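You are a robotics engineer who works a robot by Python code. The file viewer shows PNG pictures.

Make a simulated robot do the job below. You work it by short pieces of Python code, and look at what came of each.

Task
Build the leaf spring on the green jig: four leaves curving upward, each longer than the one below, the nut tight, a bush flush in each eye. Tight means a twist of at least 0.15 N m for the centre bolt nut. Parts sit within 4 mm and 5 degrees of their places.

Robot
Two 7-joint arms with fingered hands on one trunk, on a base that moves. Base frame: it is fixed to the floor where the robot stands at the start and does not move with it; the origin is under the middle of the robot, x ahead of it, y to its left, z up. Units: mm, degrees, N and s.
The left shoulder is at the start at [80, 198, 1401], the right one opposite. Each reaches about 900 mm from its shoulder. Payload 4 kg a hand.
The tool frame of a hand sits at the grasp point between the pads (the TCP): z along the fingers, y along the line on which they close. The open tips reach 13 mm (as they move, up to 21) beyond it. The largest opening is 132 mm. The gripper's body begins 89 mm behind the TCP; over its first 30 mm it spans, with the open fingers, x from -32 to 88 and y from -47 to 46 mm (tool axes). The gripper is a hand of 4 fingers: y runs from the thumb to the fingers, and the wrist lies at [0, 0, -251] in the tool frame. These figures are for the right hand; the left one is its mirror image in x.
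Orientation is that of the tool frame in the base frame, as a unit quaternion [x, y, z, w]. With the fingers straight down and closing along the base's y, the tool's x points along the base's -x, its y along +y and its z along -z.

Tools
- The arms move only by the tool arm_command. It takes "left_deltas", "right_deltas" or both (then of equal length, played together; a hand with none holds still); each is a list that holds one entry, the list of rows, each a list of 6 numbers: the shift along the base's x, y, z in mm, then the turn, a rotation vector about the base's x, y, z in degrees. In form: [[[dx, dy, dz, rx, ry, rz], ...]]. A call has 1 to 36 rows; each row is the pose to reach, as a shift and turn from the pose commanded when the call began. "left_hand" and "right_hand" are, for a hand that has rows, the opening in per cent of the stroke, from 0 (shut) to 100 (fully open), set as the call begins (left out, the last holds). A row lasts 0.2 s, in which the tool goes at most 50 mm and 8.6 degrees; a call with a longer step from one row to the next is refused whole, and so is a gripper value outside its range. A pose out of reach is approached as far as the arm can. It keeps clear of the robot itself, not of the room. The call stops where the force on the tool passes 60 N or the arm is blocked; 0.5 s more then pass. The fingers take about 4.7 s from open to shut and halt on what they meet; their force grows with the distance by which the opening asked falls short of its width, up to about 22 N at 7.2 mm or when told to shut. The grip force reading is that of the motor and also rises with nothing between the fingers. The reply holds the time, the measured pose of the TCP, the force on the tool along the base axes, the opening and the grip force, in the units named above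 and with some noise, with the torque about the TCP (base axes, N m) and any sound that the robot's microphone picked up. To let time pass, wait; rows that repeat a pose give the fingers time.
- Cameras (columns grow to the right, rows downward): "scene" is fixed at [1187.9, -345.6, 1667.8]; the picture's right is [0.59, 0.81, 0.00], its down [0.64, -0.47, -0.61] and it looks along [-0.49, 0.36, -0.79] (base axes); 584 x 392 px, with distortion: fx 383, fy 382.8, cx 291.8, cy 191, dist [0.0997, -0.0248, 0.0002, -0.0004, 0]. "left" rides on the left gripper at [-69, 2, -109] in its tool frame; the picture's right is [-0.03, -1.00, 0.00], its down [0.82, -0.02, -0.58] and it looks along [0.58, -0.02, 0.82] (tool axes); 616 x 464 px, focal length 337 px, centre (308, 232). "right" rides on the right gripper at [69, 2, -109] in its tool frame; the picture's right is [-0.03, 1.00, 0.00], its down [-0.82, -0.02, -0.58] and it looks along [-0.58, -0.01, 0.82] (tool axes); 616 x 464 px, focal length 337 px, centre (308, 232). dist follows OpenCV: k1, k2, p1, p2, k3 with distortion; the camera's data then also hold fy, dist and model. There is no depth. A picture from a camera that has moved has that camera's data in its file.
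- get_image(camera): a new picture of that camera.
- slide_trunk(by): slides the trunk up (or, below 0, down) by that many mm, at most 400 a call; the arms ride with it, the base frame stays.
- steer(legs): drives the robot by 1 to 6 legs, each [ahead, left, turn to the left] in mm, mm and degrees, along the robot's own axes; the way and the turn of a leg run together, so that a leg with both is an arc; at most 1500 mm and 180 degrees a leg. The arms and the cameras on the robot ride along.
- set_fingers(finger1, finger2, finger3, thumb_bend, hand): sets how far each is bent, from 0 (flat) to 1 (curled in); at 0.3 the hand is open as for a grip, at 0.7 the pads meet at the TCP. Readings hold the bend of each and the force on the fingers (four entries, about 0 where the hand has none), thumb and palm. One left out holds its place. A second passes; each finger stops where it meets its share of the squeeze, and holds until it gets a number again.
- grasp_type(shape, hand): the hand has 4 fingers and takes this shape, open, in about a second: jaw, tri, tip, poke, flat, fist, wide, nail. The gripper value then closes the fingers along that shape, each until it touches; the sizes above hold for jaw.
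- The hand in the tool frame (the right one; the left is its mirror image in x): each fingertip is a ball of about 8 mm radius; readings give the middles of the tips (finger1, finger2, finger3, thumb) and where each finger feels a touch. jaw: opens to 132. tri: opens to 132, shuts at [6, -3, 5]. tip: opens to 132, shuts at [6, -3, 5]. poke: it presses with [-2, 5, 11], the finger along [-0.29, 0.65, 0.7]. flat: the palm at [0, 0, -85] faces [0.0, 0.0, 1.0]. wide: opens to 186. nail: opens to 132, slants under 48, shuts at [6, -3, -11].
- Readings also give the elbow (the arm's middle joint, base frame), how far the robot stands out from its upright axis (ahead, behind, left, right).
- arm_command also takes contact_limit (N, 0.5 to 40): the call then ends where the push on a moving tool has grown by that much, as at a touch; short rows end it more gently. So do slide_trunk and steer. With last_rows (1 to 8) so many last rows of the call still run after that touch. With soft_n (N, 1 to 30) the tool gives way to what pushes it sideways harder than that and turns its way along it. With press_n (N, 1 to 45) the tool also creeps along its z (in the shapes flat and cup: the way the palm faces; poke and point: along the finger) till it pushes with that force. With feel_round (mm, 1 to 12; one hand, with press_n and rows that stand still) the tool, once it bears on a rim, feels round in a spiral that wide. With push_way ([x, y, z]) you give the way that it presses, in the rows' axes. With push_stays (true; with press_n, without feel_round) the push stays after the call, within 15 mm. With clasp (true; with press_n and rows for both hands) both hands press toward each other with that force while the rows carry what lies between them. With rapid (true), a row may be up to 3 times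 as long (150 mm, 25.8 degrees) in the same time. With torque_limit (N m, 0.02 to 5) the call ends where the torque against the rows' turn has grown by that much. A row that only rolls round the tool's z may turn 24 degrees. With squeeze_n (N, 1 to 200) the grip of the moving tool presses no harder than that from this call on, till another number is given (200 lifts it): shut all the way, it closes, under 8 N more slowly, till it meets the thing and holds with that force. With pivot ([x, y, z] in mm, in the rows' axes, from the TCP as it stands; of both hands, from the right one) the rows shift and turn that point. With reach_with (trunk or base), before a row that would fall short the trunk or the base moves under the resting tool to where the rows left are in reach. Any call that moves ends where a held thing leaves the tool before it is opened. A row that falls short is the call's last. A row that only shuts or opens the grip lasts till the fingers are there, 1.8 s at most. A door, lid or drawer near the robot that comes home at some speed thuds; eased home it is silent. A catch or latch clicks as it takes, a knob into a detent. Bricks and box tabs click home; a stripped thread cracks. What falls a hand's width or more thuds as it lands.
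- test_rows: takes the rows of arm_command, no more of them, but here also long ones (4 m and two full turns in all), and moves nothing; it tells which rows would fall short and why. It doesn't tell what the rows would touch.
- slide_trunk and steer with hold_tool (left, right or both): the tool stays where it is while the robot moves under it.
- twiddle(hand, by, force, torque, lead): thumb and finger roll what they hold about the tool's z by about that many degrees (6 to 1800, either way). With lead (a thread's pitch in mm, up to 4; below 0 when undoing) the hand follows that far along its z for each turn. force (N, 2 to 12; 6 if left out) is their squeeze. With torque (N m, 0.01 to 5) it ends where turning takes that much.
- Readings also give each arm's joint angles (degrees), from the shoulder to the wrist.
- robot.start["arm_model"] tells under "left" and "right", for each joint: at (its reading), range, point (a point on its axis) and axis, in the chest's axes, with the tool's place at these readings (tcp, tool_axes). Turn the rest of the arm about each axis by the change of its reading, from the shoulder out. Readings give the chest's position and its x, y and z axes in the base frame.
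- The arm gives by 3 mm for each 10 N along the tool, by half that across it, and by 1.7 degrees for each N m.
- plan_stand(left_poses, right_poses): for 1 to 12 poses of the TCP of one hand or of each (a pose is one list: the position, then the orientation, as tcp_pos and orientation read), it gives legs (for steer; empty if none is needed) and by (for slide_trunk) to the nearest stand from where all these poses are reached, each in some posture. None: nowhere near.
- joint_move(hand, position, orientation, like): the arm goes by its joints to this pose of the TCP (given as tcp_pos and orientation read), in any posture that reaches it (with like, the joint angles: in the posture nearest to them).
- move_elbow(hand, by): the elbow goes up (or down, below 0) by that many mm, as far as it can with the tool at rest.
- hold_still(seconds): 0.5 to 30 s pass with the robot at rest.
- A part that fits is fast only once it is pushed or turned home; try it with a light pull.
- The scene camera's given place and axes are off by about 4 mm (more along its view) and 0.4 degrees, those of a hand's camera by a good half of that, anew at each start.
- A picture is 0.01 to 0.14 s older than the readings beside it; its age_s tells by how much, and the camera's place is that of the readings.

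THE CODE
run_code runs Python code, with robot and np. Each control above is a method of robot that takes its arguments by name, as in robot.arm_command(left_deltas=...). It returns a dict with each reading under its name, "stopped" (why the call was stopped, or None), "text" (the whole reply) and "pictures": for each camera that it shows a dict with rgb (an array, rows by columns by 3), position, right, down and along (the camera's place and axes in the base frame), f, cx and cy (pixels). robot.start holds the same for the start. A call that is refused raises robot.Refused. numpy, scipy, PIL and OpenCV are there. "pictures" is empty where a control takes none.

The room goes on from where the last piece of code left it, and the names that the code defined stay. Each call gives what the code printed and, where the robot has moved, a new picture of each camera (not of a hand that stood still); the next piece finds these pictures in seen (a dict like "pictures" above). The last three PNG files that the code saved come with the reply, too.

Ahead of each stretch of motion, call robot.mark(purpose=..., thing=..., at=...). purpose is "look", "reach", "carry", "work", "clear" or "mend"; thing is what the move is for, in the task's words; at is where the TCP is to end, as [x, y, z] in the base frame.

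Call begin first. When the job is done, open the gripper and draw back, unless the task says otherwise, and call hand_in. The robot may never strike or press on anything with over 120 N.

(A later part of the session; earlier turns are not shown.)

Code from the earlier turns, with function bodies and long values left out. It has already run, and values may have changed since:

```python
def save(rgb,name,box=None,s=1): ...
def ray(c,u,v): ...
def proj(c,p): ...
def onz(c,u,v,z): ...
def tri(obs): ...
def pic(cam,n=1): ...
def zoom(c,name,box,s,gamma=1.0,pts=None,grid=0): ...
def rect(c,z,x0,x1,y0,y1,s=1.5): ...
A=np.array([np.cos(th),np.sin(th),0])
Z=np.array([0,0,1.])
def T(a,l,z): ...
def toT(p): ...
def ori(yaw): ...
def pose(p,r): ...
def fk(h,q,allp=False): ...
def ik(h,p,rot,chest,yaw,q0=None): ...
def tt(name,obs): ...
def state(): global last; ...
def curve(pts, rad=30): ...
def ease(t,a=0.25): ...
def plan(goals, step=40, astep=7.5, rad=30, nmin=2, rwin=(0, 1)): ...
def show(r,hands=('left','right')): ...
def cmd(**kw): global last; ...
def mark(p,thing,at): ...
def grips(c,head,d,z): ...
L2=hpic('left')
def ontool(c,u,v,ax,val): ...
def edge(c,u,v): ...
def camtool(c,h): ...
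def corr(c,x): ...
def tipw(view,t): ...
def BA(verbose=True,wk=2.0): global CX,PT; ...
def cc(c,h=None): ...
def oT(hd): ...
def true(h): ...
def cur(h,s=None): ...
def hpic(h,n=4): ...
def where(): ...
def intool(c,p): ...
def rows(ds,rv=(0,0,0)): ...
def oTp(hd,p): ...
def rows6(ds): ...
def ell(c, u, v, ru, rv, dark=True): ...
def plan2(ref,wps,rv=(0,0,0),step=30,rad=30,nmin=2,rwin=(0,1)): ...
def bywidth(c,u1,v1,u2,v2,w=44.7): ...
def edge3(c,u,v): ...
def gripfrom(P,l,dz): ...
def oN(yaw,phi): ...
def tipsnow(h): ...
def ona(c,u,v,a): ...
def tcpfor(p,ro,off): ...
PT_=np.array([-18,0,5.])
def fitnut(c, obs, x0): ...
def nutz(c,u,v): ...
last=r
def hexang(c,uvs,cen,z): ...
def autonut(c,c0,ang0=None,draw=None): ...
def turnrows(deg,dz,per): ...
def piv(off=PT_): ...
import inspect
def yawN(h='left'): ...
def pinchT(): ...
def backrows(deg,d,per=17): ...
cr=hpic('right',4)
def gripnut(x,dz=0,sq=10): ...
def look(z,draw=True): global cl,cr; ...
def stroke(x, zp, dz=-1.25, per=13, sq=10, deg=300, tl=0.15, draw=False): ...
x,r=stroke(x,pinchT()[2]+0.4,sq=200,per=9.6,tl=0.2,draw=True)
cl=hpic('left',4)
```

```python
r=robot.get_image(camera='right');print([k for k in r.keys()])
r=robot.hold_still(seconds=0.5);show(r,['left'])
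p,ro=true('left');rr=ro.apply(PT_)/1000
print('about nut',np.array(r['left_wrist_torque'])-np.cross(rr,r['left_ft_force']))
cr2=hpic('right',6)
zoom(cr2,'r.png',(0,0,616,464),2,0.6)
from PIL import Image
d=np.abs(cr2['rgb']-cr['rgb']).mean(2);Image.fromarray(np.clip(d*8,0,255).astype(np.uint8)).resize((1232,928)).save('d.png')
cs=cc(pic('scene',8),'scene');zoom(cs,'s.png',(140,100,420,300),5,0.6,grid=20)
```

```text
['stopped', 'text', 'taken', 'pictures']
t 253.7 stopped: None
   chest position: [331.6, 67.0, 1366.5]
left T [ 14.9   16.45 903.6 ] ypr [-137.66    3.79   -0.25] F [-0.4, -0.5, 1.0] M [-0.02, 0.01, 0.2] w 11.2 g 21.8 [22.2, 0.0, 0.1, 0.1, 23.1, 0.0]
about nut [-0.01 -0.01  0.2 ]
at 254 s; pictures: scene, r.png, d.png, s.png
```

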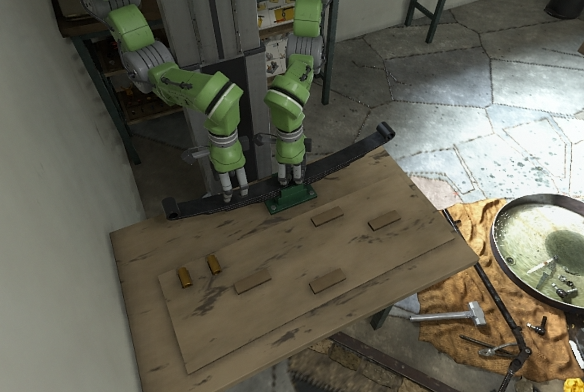

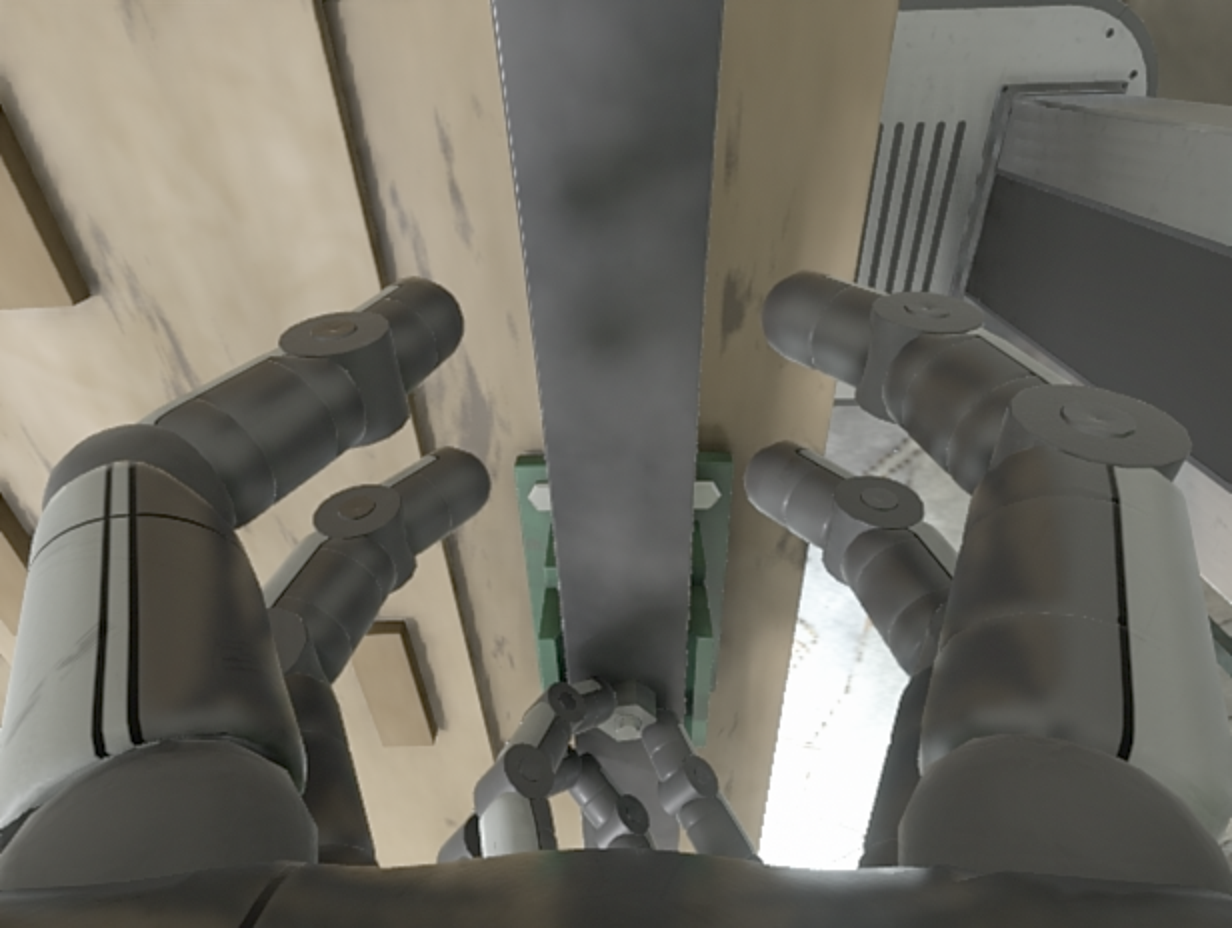

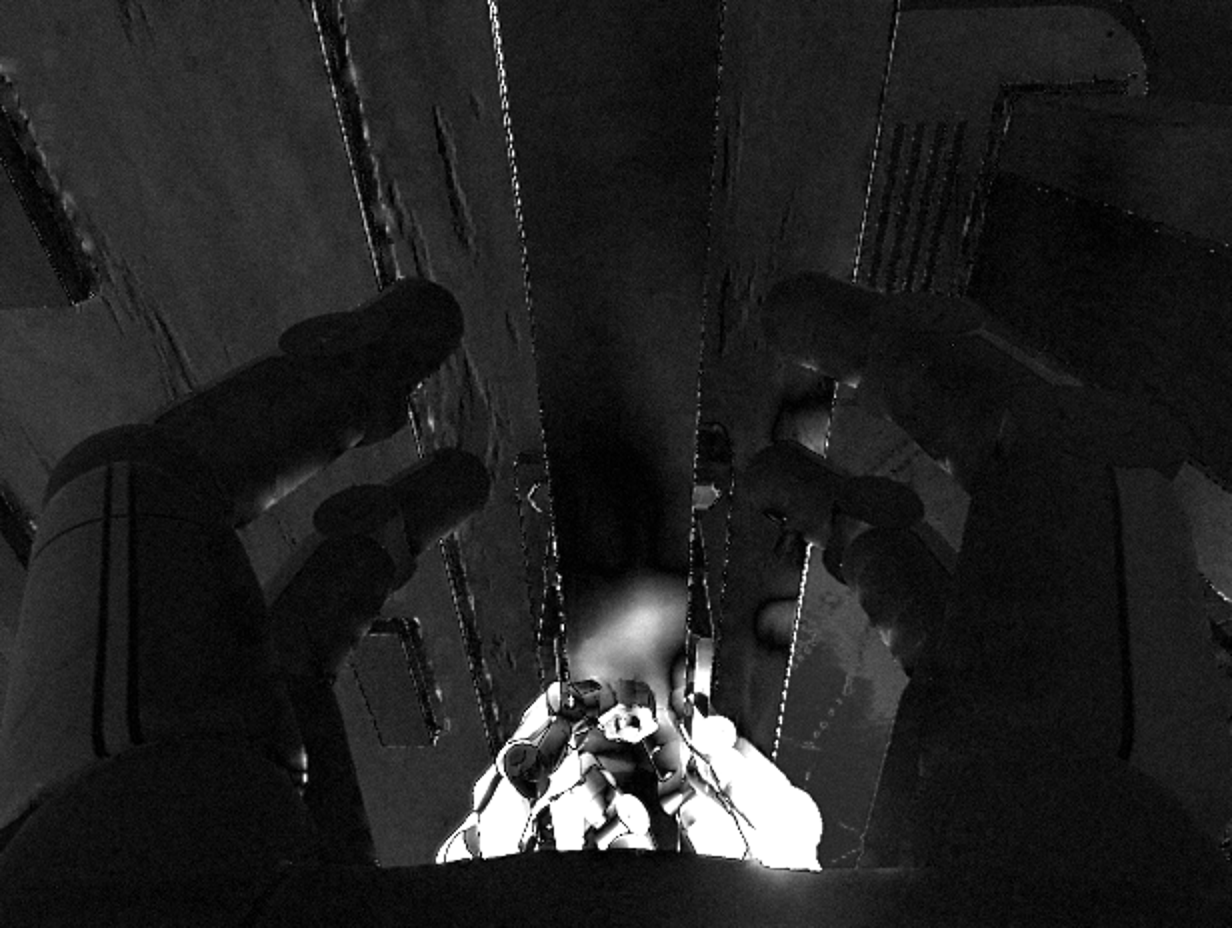

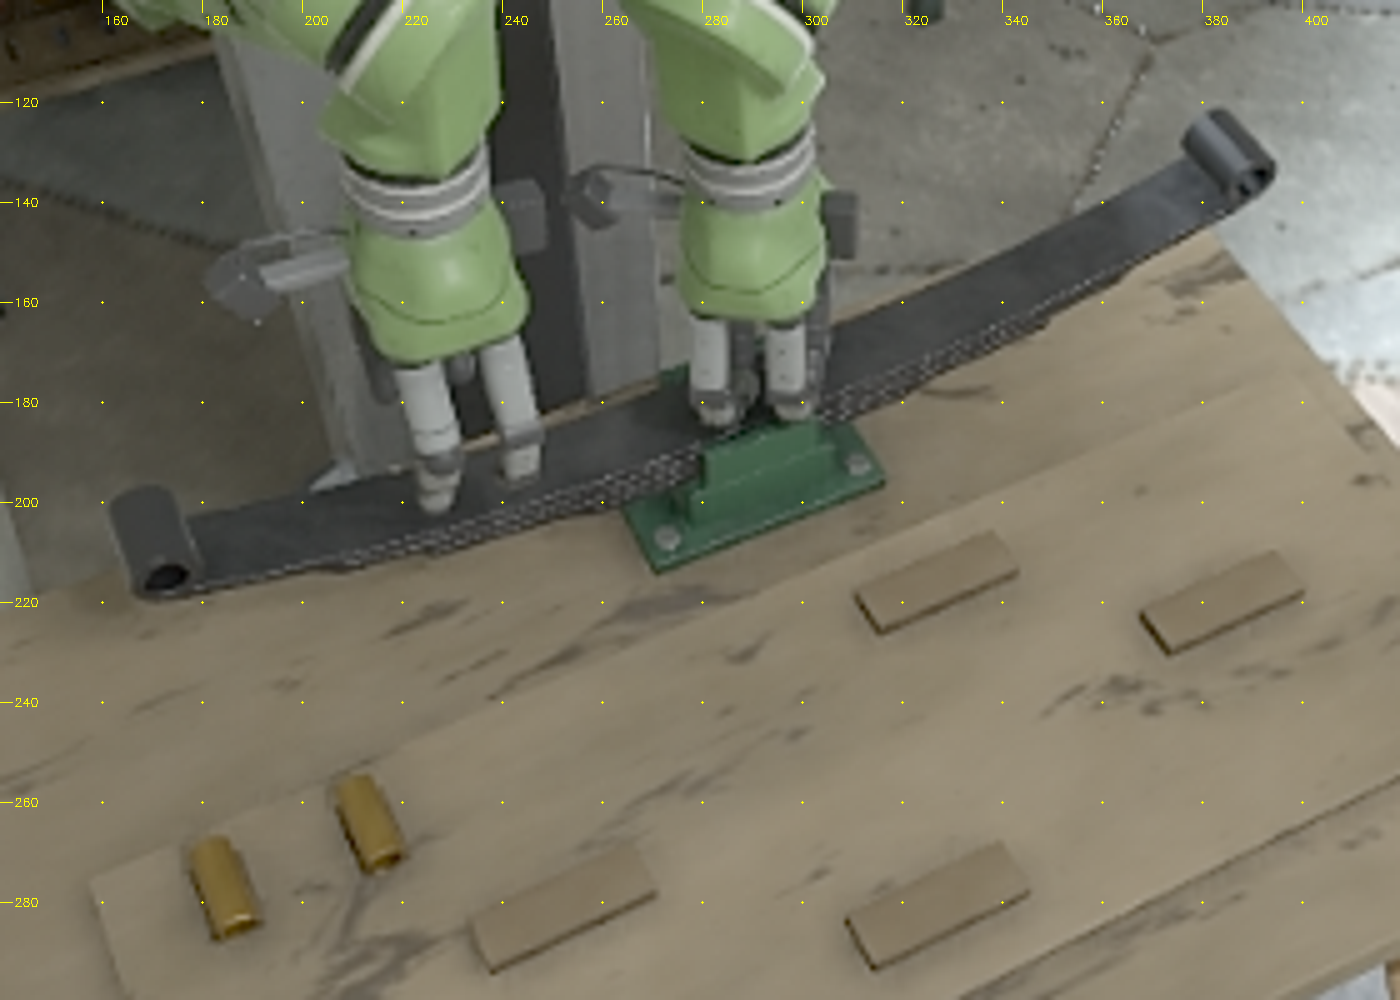

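```python
x0=autonut(hpic('left',4),(*pinchT()[:2],900));print(x0,yawN())
mark('work','nut',tcpfor(T(2.8,3.3,897.5),oN(47,-4),PT_))
r=cmd(left_deltas=[[[0,0,-0.1*i,0,0,-1.5*i] for i in (1,2,3,4,4,4)]],pivot=piv(),torque_limit=0.12)
p,ro=true('left');rr=ro.apply(PT_)/1000
print('about nut',np.array(r['left_wrist_torque'])-np.cross(rr,r['left_ft_force']))
x=look(900)
```

```text
[  2.27   2.98 901.43  10.83] 53.08134850795243
t 255.4 stopped: None
   left joints allow a turn about the tool's z of: [300.0, -70.0]
   chest position: [330.5, 65.6, 1367.8]
left T [ 12.78  12.08 903.7 ] ypr [-144.37    3.55   -0.18] F [-8.2, -5.0, 0.0] M [-0.02, 0.03, -0.06] w 10.5 g 21.9 [18.5, 0.0, 0.0, 0.0, 18.9, 0.0]
about nut [ 0.01 -0.02 -0.05]
nut [  1.21   1.5  901.21  10.52] yaw 46.3 pinch [ -0.86  -0.94 896.99]
at 255 s; pictures: scene, left, n.png, r.png
```

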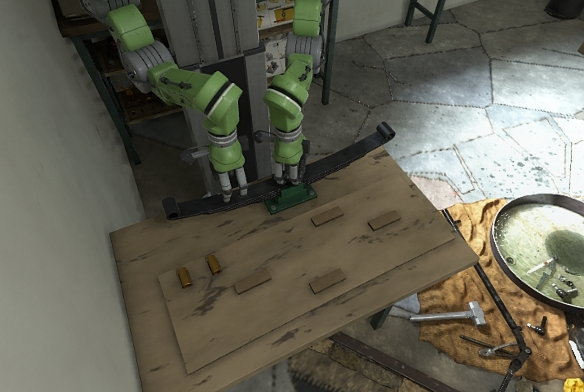

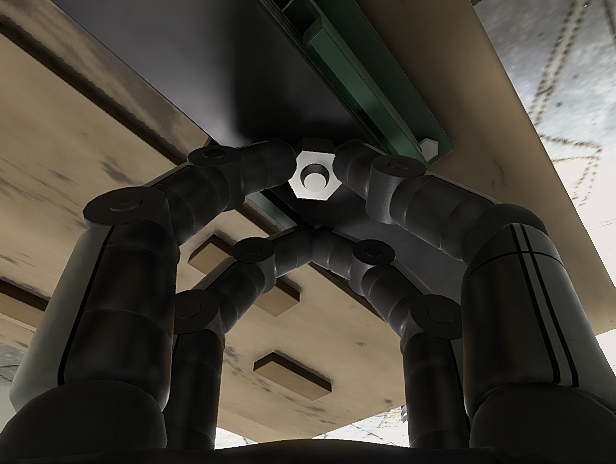

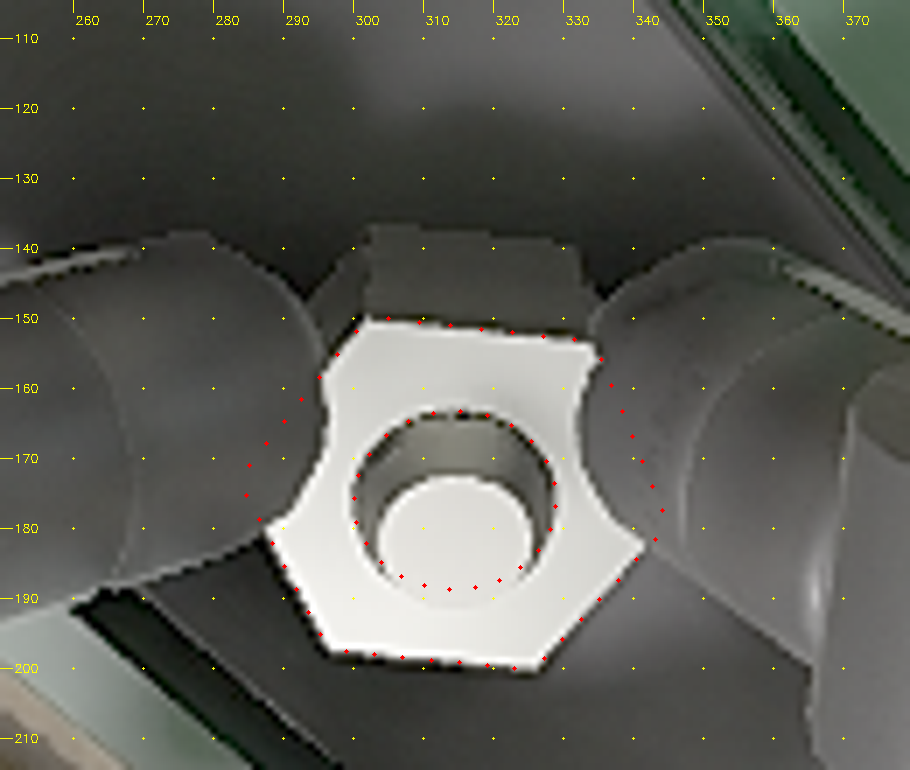

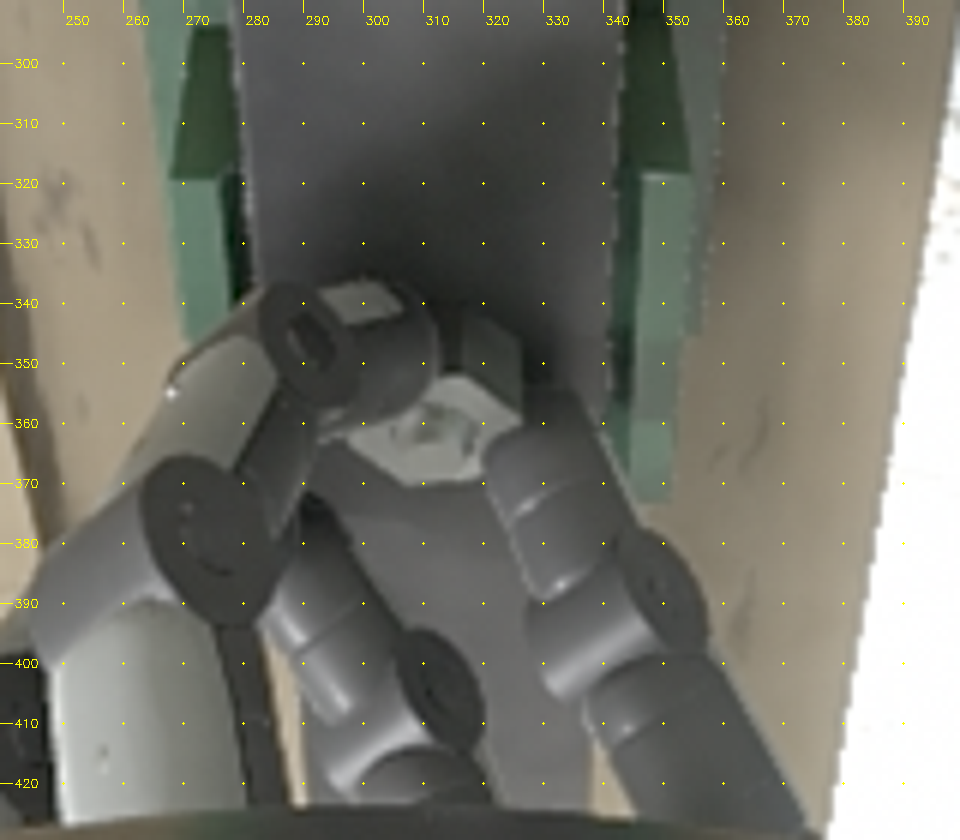

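```python
def tst(h,poses):
    p,r0=cur(h);rw=[]
    for q,ro in poses: rw.append([float(v) for v in list(q-p)+list((ro*r0.inv()).as_rotvec(degrees=True))])
    print(h,robot.test_rows(**{h+'_deltas':[rw]})['text'].split('fingertips')[0][:900])
print(oT(90).apply([1,0,0])@A,oN(0,0).apply([1,0,0])@A)
tst('right',[(T(110,-305,985),oT(90)),(T(151,-319,845),oT(90)),(T(80,-302,937),oT(90)),(T(15,-302,937),oT(90))])
p,r0=cur('left')
def rowto(h,q,ro,sign=None):
    p,r0=cur(h);rv=(ro*r0.inv()).as_rotvec(degrees=True)
    if sign is not None and rv[2]*sign<0:
        n=np.linalg.norm(rv);rv=-rv/n*(360-n)
    return [float(v) for v in list(q-p)+list(rv)]
for phi in (0,8):
    rw=[rowto('left',T(45,-95,985),oN(-90,0),-1),rowto('left',T(151,-249,845),oN(-180,phi),-1),rowto('left',T(80,308,940),oN(-180,phi),-1),rowto('left',T(15,308,940),oN(-180,0),-1)]
    print(phi,robot.test_rows(left_deltas=[rw])['text'].split('fingertips')[0][:900])
tst('right',[(T(151,-249,845),oT(90)),(T(80,308,940),oT(90))])
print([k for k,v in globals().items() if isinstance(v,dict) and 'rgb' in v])
```

```text
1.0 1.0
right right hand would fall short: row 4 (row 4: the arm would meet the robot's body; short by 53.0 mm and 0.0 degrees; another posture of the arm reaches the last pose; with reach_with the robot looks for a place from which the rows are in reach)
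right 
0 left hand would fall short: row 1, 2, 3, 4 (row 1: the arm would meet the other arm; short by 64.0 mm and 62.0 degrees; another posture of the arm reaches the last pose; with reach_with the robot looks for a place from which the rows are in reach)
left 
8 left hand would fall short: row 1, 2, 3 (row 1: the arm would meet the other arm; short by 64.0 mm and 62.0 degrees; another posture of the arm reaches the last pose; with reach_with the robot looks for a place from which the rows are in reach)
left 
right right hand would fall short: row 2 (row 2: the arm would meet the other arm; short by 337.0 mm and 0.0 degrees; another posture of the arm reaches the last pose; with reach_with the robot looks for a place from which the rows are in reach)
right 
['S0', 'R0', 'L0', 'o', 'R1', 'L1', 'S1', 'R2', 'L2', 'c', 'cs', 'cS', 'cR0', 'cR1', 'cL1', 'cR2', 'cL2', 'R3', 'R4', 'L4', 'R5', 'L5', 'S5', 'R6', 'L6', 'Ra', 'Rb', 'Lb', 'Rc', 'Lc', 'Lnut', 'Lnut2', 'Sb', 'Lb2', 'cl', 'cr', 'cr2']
at 255 s; pictures: scene
```

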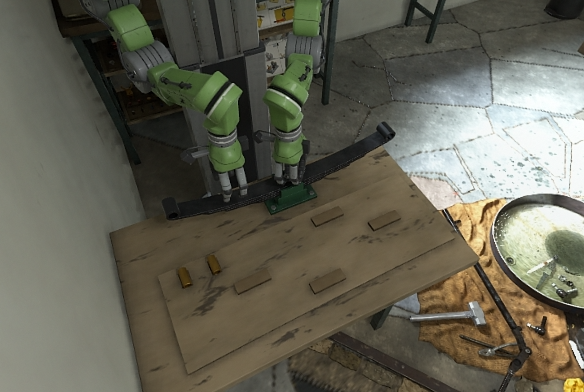

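```python
pl,_=cur('left');pr,_=cur('right')
kw=plan({'left':([pl+45*Z,T(60,-70,990)],oN(-90,0)),'right':([T(40,-200,985),T(110,-305,985)],oT(90))},rwin=(0.12,1))
print(len(kw['left_deltas'][0]));print(np.array(kw['left_deltas'][0])[:8])
print(robot.test_rows(**kw)['text'])
from PIL import Image
ims=[]
for k in ['R1','L1','R2','L2','R4','L4','R5','L5','R6','L6']:
    c=globals()[k];ims.append(np.asarray(Image.fromarray((255*(np.asarray(c['rgb'],float)/255)**0.7).astype(np.uint8)).resize((411,309))))
ims+= [np.zeros_like(ims[0])]*2
Image.fromarray(np.vstack([np.hstack(ims[i:i+4]) for i in (0,4,8)])).save('old.png')
```

```text
28
[[  0.     0.     0.49   0.     0.    -0.  ]
 [  0.     0.     1.95   0.     0.    -0.  ]
 [  0.     0.     4.39   0.     0.    -0.  ]
 [  0.     0.     7.81   0.     0.    -0.  ]
 [  0.     0.    12.2    0.     0.    -0.  ]
 [  0.     0.    17.57   0.01   0.01  -0.38]
 [  0.03  -0.07  23.92   0.12   0.2   -7.23]
 [  0.35  -0.95  30.67   0.25   0.4  -14.6 ]]
every row is in reach
left fingertips at the last pose, as now bent (base frame): [[707.0, -38.0, 986.0], [709.0, -75.0, 986.0], [719.0, -76.0, 986.0], [734.0, -42.0, 986.0]]
right fingertips at the last pose, as now bent (base frame): [[730.0, -337.0, 980.0], [694.0, -330.0, 980.0], [707.0, -261.0, 980.0], [744.0, -268.0, 980.0]]
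at 255 s; pictures: scene, old.png
```

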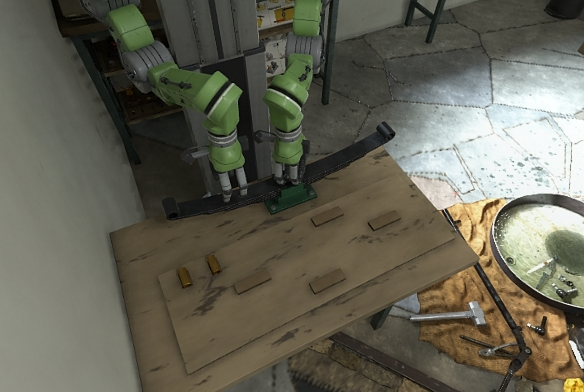

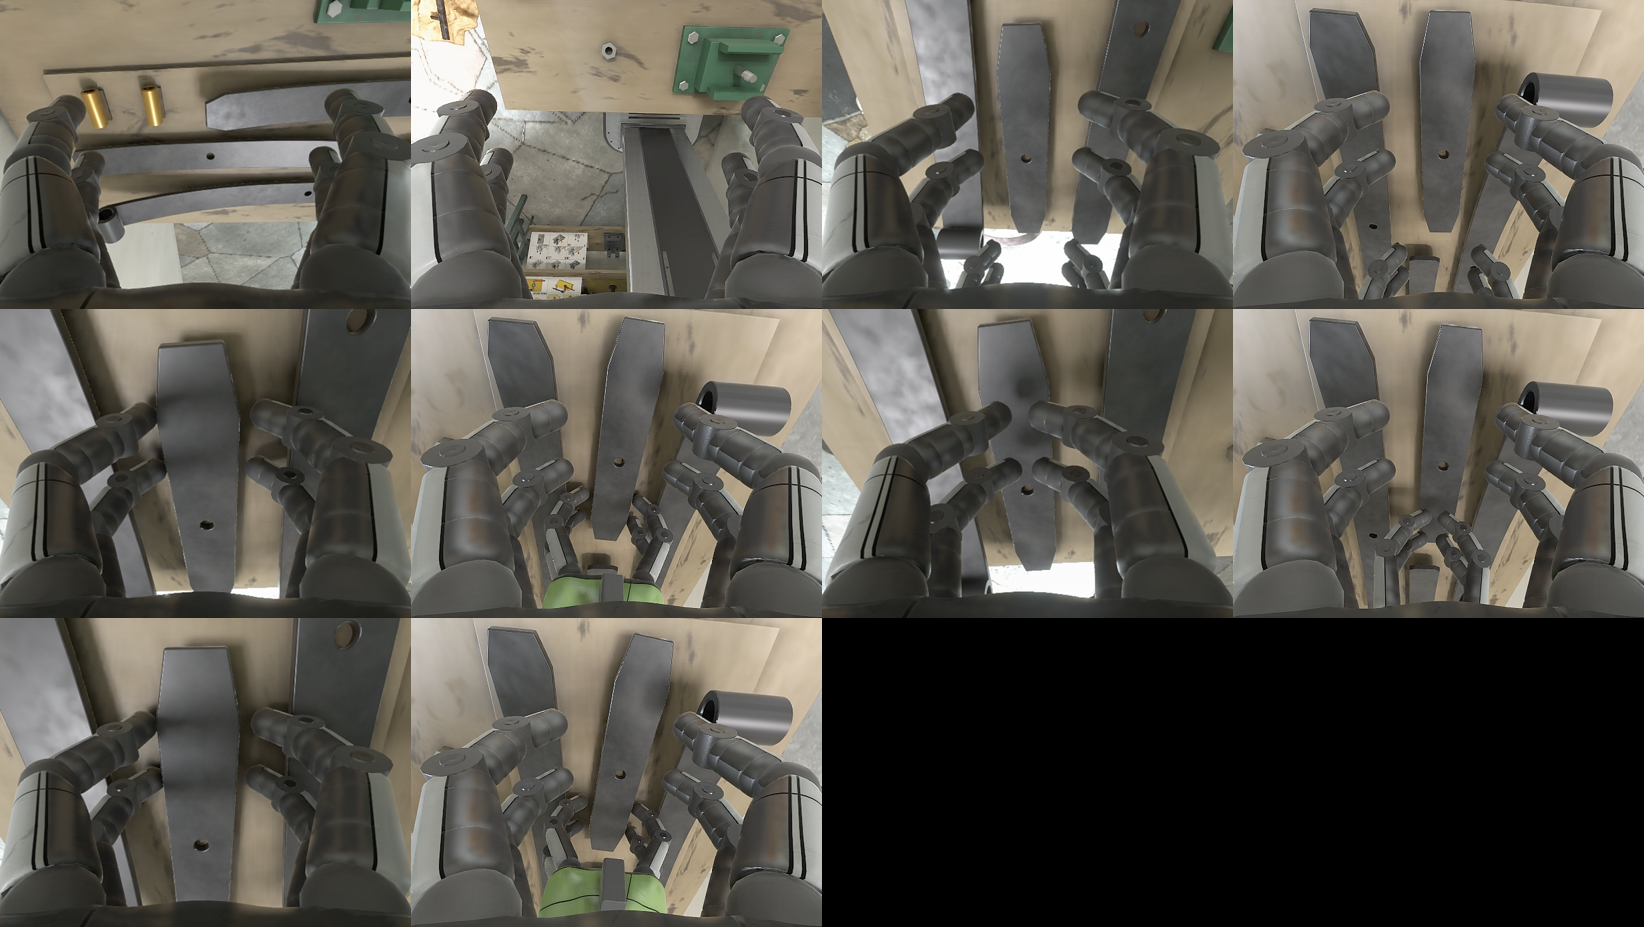

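```python
mark('clear','nut',T(60,-70,990))
cmd(left_deltas=rows([(0,0,0)]),left_hand=27)
x=look(900,False)
pl,_=cur('left');pr,_=cur('right')
kw=plan({'left':([pl+45*Z,T(60,-70,990)],oN(-90,0)),'right':([T(40,-200,985),T(112,-305,980)],oT(90))},rwin=(0.12,1))
mark('reach','bush',T(112,-305,980))
cmd(**kw,right_hand=27)
print(last['right_joint angles'],toT(np.array(last['right_elbow'])),last['left_joint angles'],toT(np.array(last['left_elbow'])))
RB1=hpic('right',6);LB1=hpic('left',6);SB1=cc(pic('scene',8),'scene')
zoom(RB1,'r.png',(0,0,616,464),2,0.6,grid=50);zoom(LB1,'l.png',(0,0,616,464),2,0.6,grid=50)
zoom(L2,'o.png',(410,90,600,220),6,0.45,grid=20)
```

```text
t 257.8 stopped: None
   left joints allow a turn about the tool's z of: [300.0, -70.0]
   chest position: [331.4, 64.7, 1367.5]
left T [ 13.51  13.04 903.5 ] ypr [-144.36    3.51   -0.07] F [0.1, 0.0, 3.0] M [-0.12, 0.01, -0.01] w 38.0 g 0.1 [2.3, 0.0, 0.0, 0.1, 0.0, 0.1]
nut [  2.62   1.83 901.25  11.24] yaw 46.4 pinch [  1.71   0.07 897.7 ]
t 265.3 stopped: None
   left joints allow a turn about the tool's z of: [160.0, -200.0]
   right joints allow a turn about the tool's z of: [350.0, -10.0]
   chest position: [331.7, 66.0, 1366.6]
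left T [ 62.54 -66.54 989.2 ] ypr [79.45  0.38 -0.28] F [0.0, -0.4, -0.3] M [0.0, -0.01, 0.01] w 37.5 g 0.0 [0.0, 0.1, 0.1, 0.0, 0.0, 0.0]
right T [ 110.83 -303.8   980.5 ] ypr [169.33  -0.24  -0.09] F [-0.2, -0.3, -0.2] M [-0.04, 0.0, -0.02] w 34.5 g 0.0 [0.0, 0.0, 0.1, 0.0, 0.0, 0.1]
[14.1, -29.3, 87.8, 51.6, 124.1, 142.5, -159.7] [-180.54 -234.8  1161.1 ] [-38.1, -21.5, 84.6, 47.7, 123.9, 142.9, -18.1] [-178.51  114.24 1166.5 ]
at 265 s; pictures: scene, right, left, r.png, l.png, o.png
```

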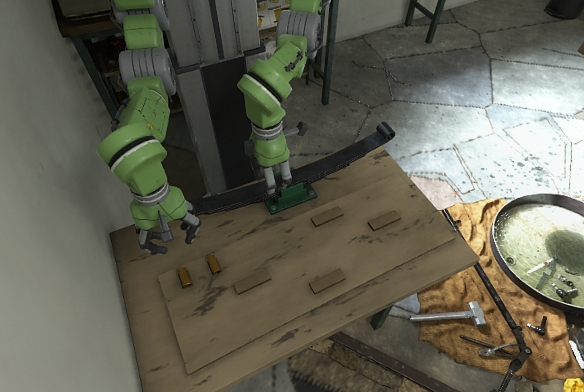

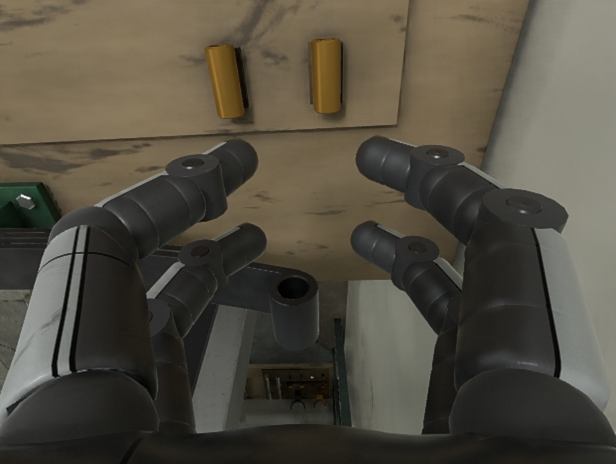

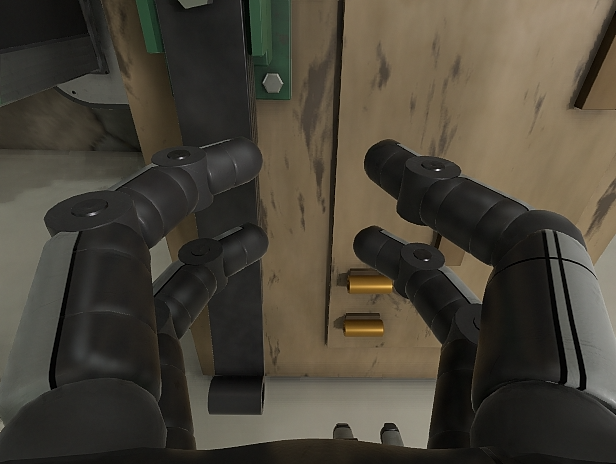

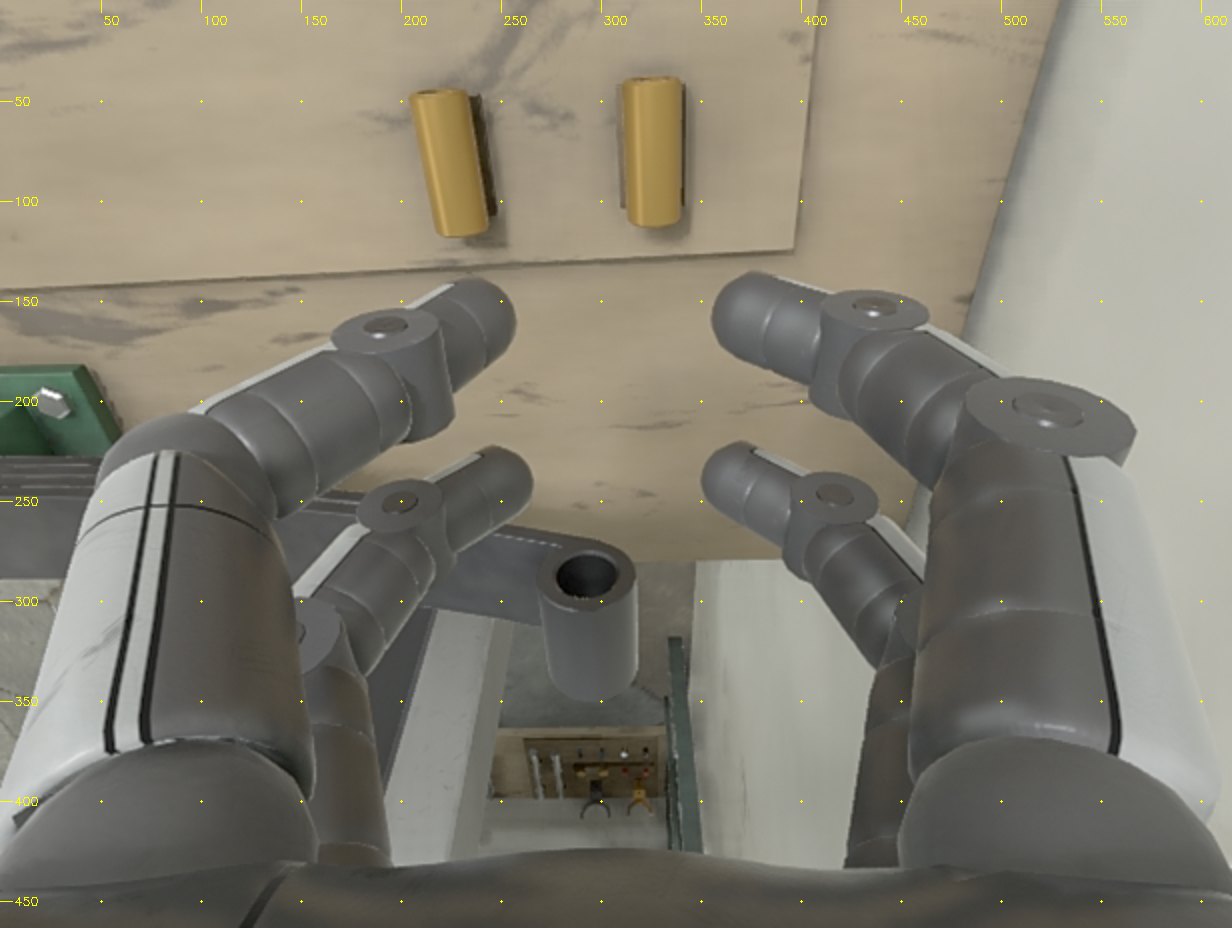

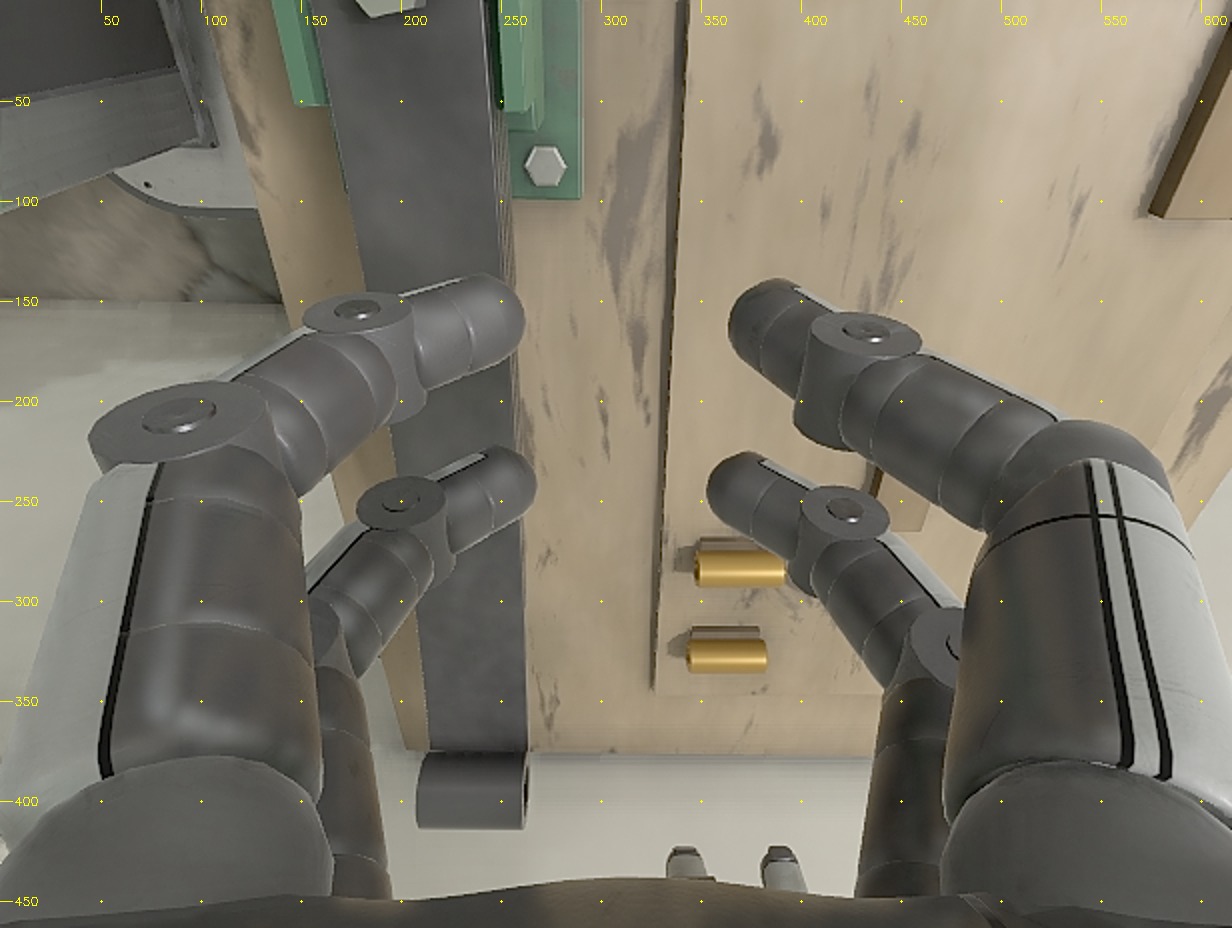

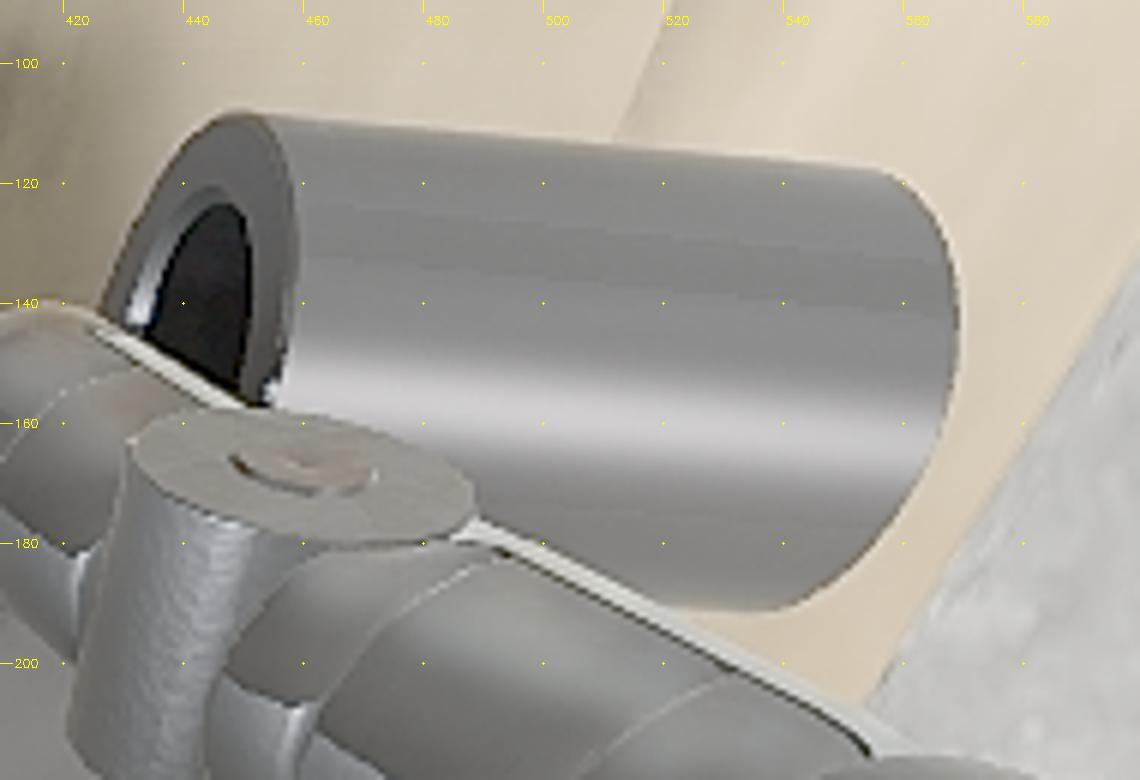

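```python
zoom(RB1,'a.png',(250,255,340,360),10,0.45,grid=10)
zoom(RB1,'b.png',(190,25,360,130),8,0.6,grid=10)
zoom(LB1,'c.png',(195,260,405,425),7,0.55,grid=10)
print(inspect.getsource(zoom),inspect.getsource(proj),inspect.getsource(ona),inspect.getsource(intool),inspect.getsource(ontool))
```

```text
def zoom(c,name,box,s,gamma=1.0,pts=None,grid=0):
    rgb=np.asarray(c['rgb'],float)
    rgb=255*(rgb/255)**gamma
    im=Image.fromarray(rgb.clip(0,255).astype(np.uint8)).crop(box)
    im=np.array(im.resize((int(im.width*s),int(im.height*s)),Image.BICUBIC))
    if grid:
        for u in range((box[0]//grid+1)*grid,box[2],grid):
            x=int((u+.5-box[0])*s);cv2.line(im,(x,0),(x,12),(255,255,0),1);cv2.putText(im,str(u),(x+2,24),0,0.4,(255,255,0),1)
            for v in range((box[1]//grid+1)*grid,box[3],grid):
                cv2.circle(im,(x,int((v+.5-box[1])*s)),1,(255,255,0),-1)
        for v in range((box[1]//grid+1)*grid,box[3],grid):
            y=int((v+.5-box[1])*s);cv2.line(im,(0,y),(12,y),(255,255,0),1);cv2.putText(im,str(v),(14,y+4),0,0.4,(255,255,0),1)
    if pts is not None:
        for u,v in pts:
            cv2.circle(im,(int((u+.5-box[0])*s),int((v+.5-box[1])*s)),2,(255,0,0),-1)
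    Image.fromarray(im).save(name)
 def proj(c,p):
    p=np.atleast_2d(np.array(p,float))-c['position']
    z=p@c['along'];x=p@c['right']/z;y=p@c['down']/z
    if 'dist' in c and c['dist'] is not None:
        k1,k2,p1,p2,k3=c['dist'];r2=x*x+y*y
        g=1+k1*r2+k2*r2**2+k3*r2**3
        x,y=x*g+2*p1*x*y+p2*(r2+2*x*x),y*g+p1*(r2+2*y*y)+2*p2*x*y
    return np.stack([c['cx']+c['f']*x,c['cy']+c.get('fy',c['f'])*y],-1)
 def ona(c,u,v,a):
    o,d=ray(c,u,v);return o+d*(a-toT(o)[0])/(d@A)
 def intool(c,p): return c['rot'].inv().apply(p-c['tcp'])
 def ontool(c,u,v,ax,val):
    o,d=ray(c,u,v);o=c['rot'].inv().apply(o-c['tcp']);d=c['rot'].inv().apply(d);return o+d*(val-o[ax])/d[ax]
at 265 s; pictures: a.png, b.png, c.png
```

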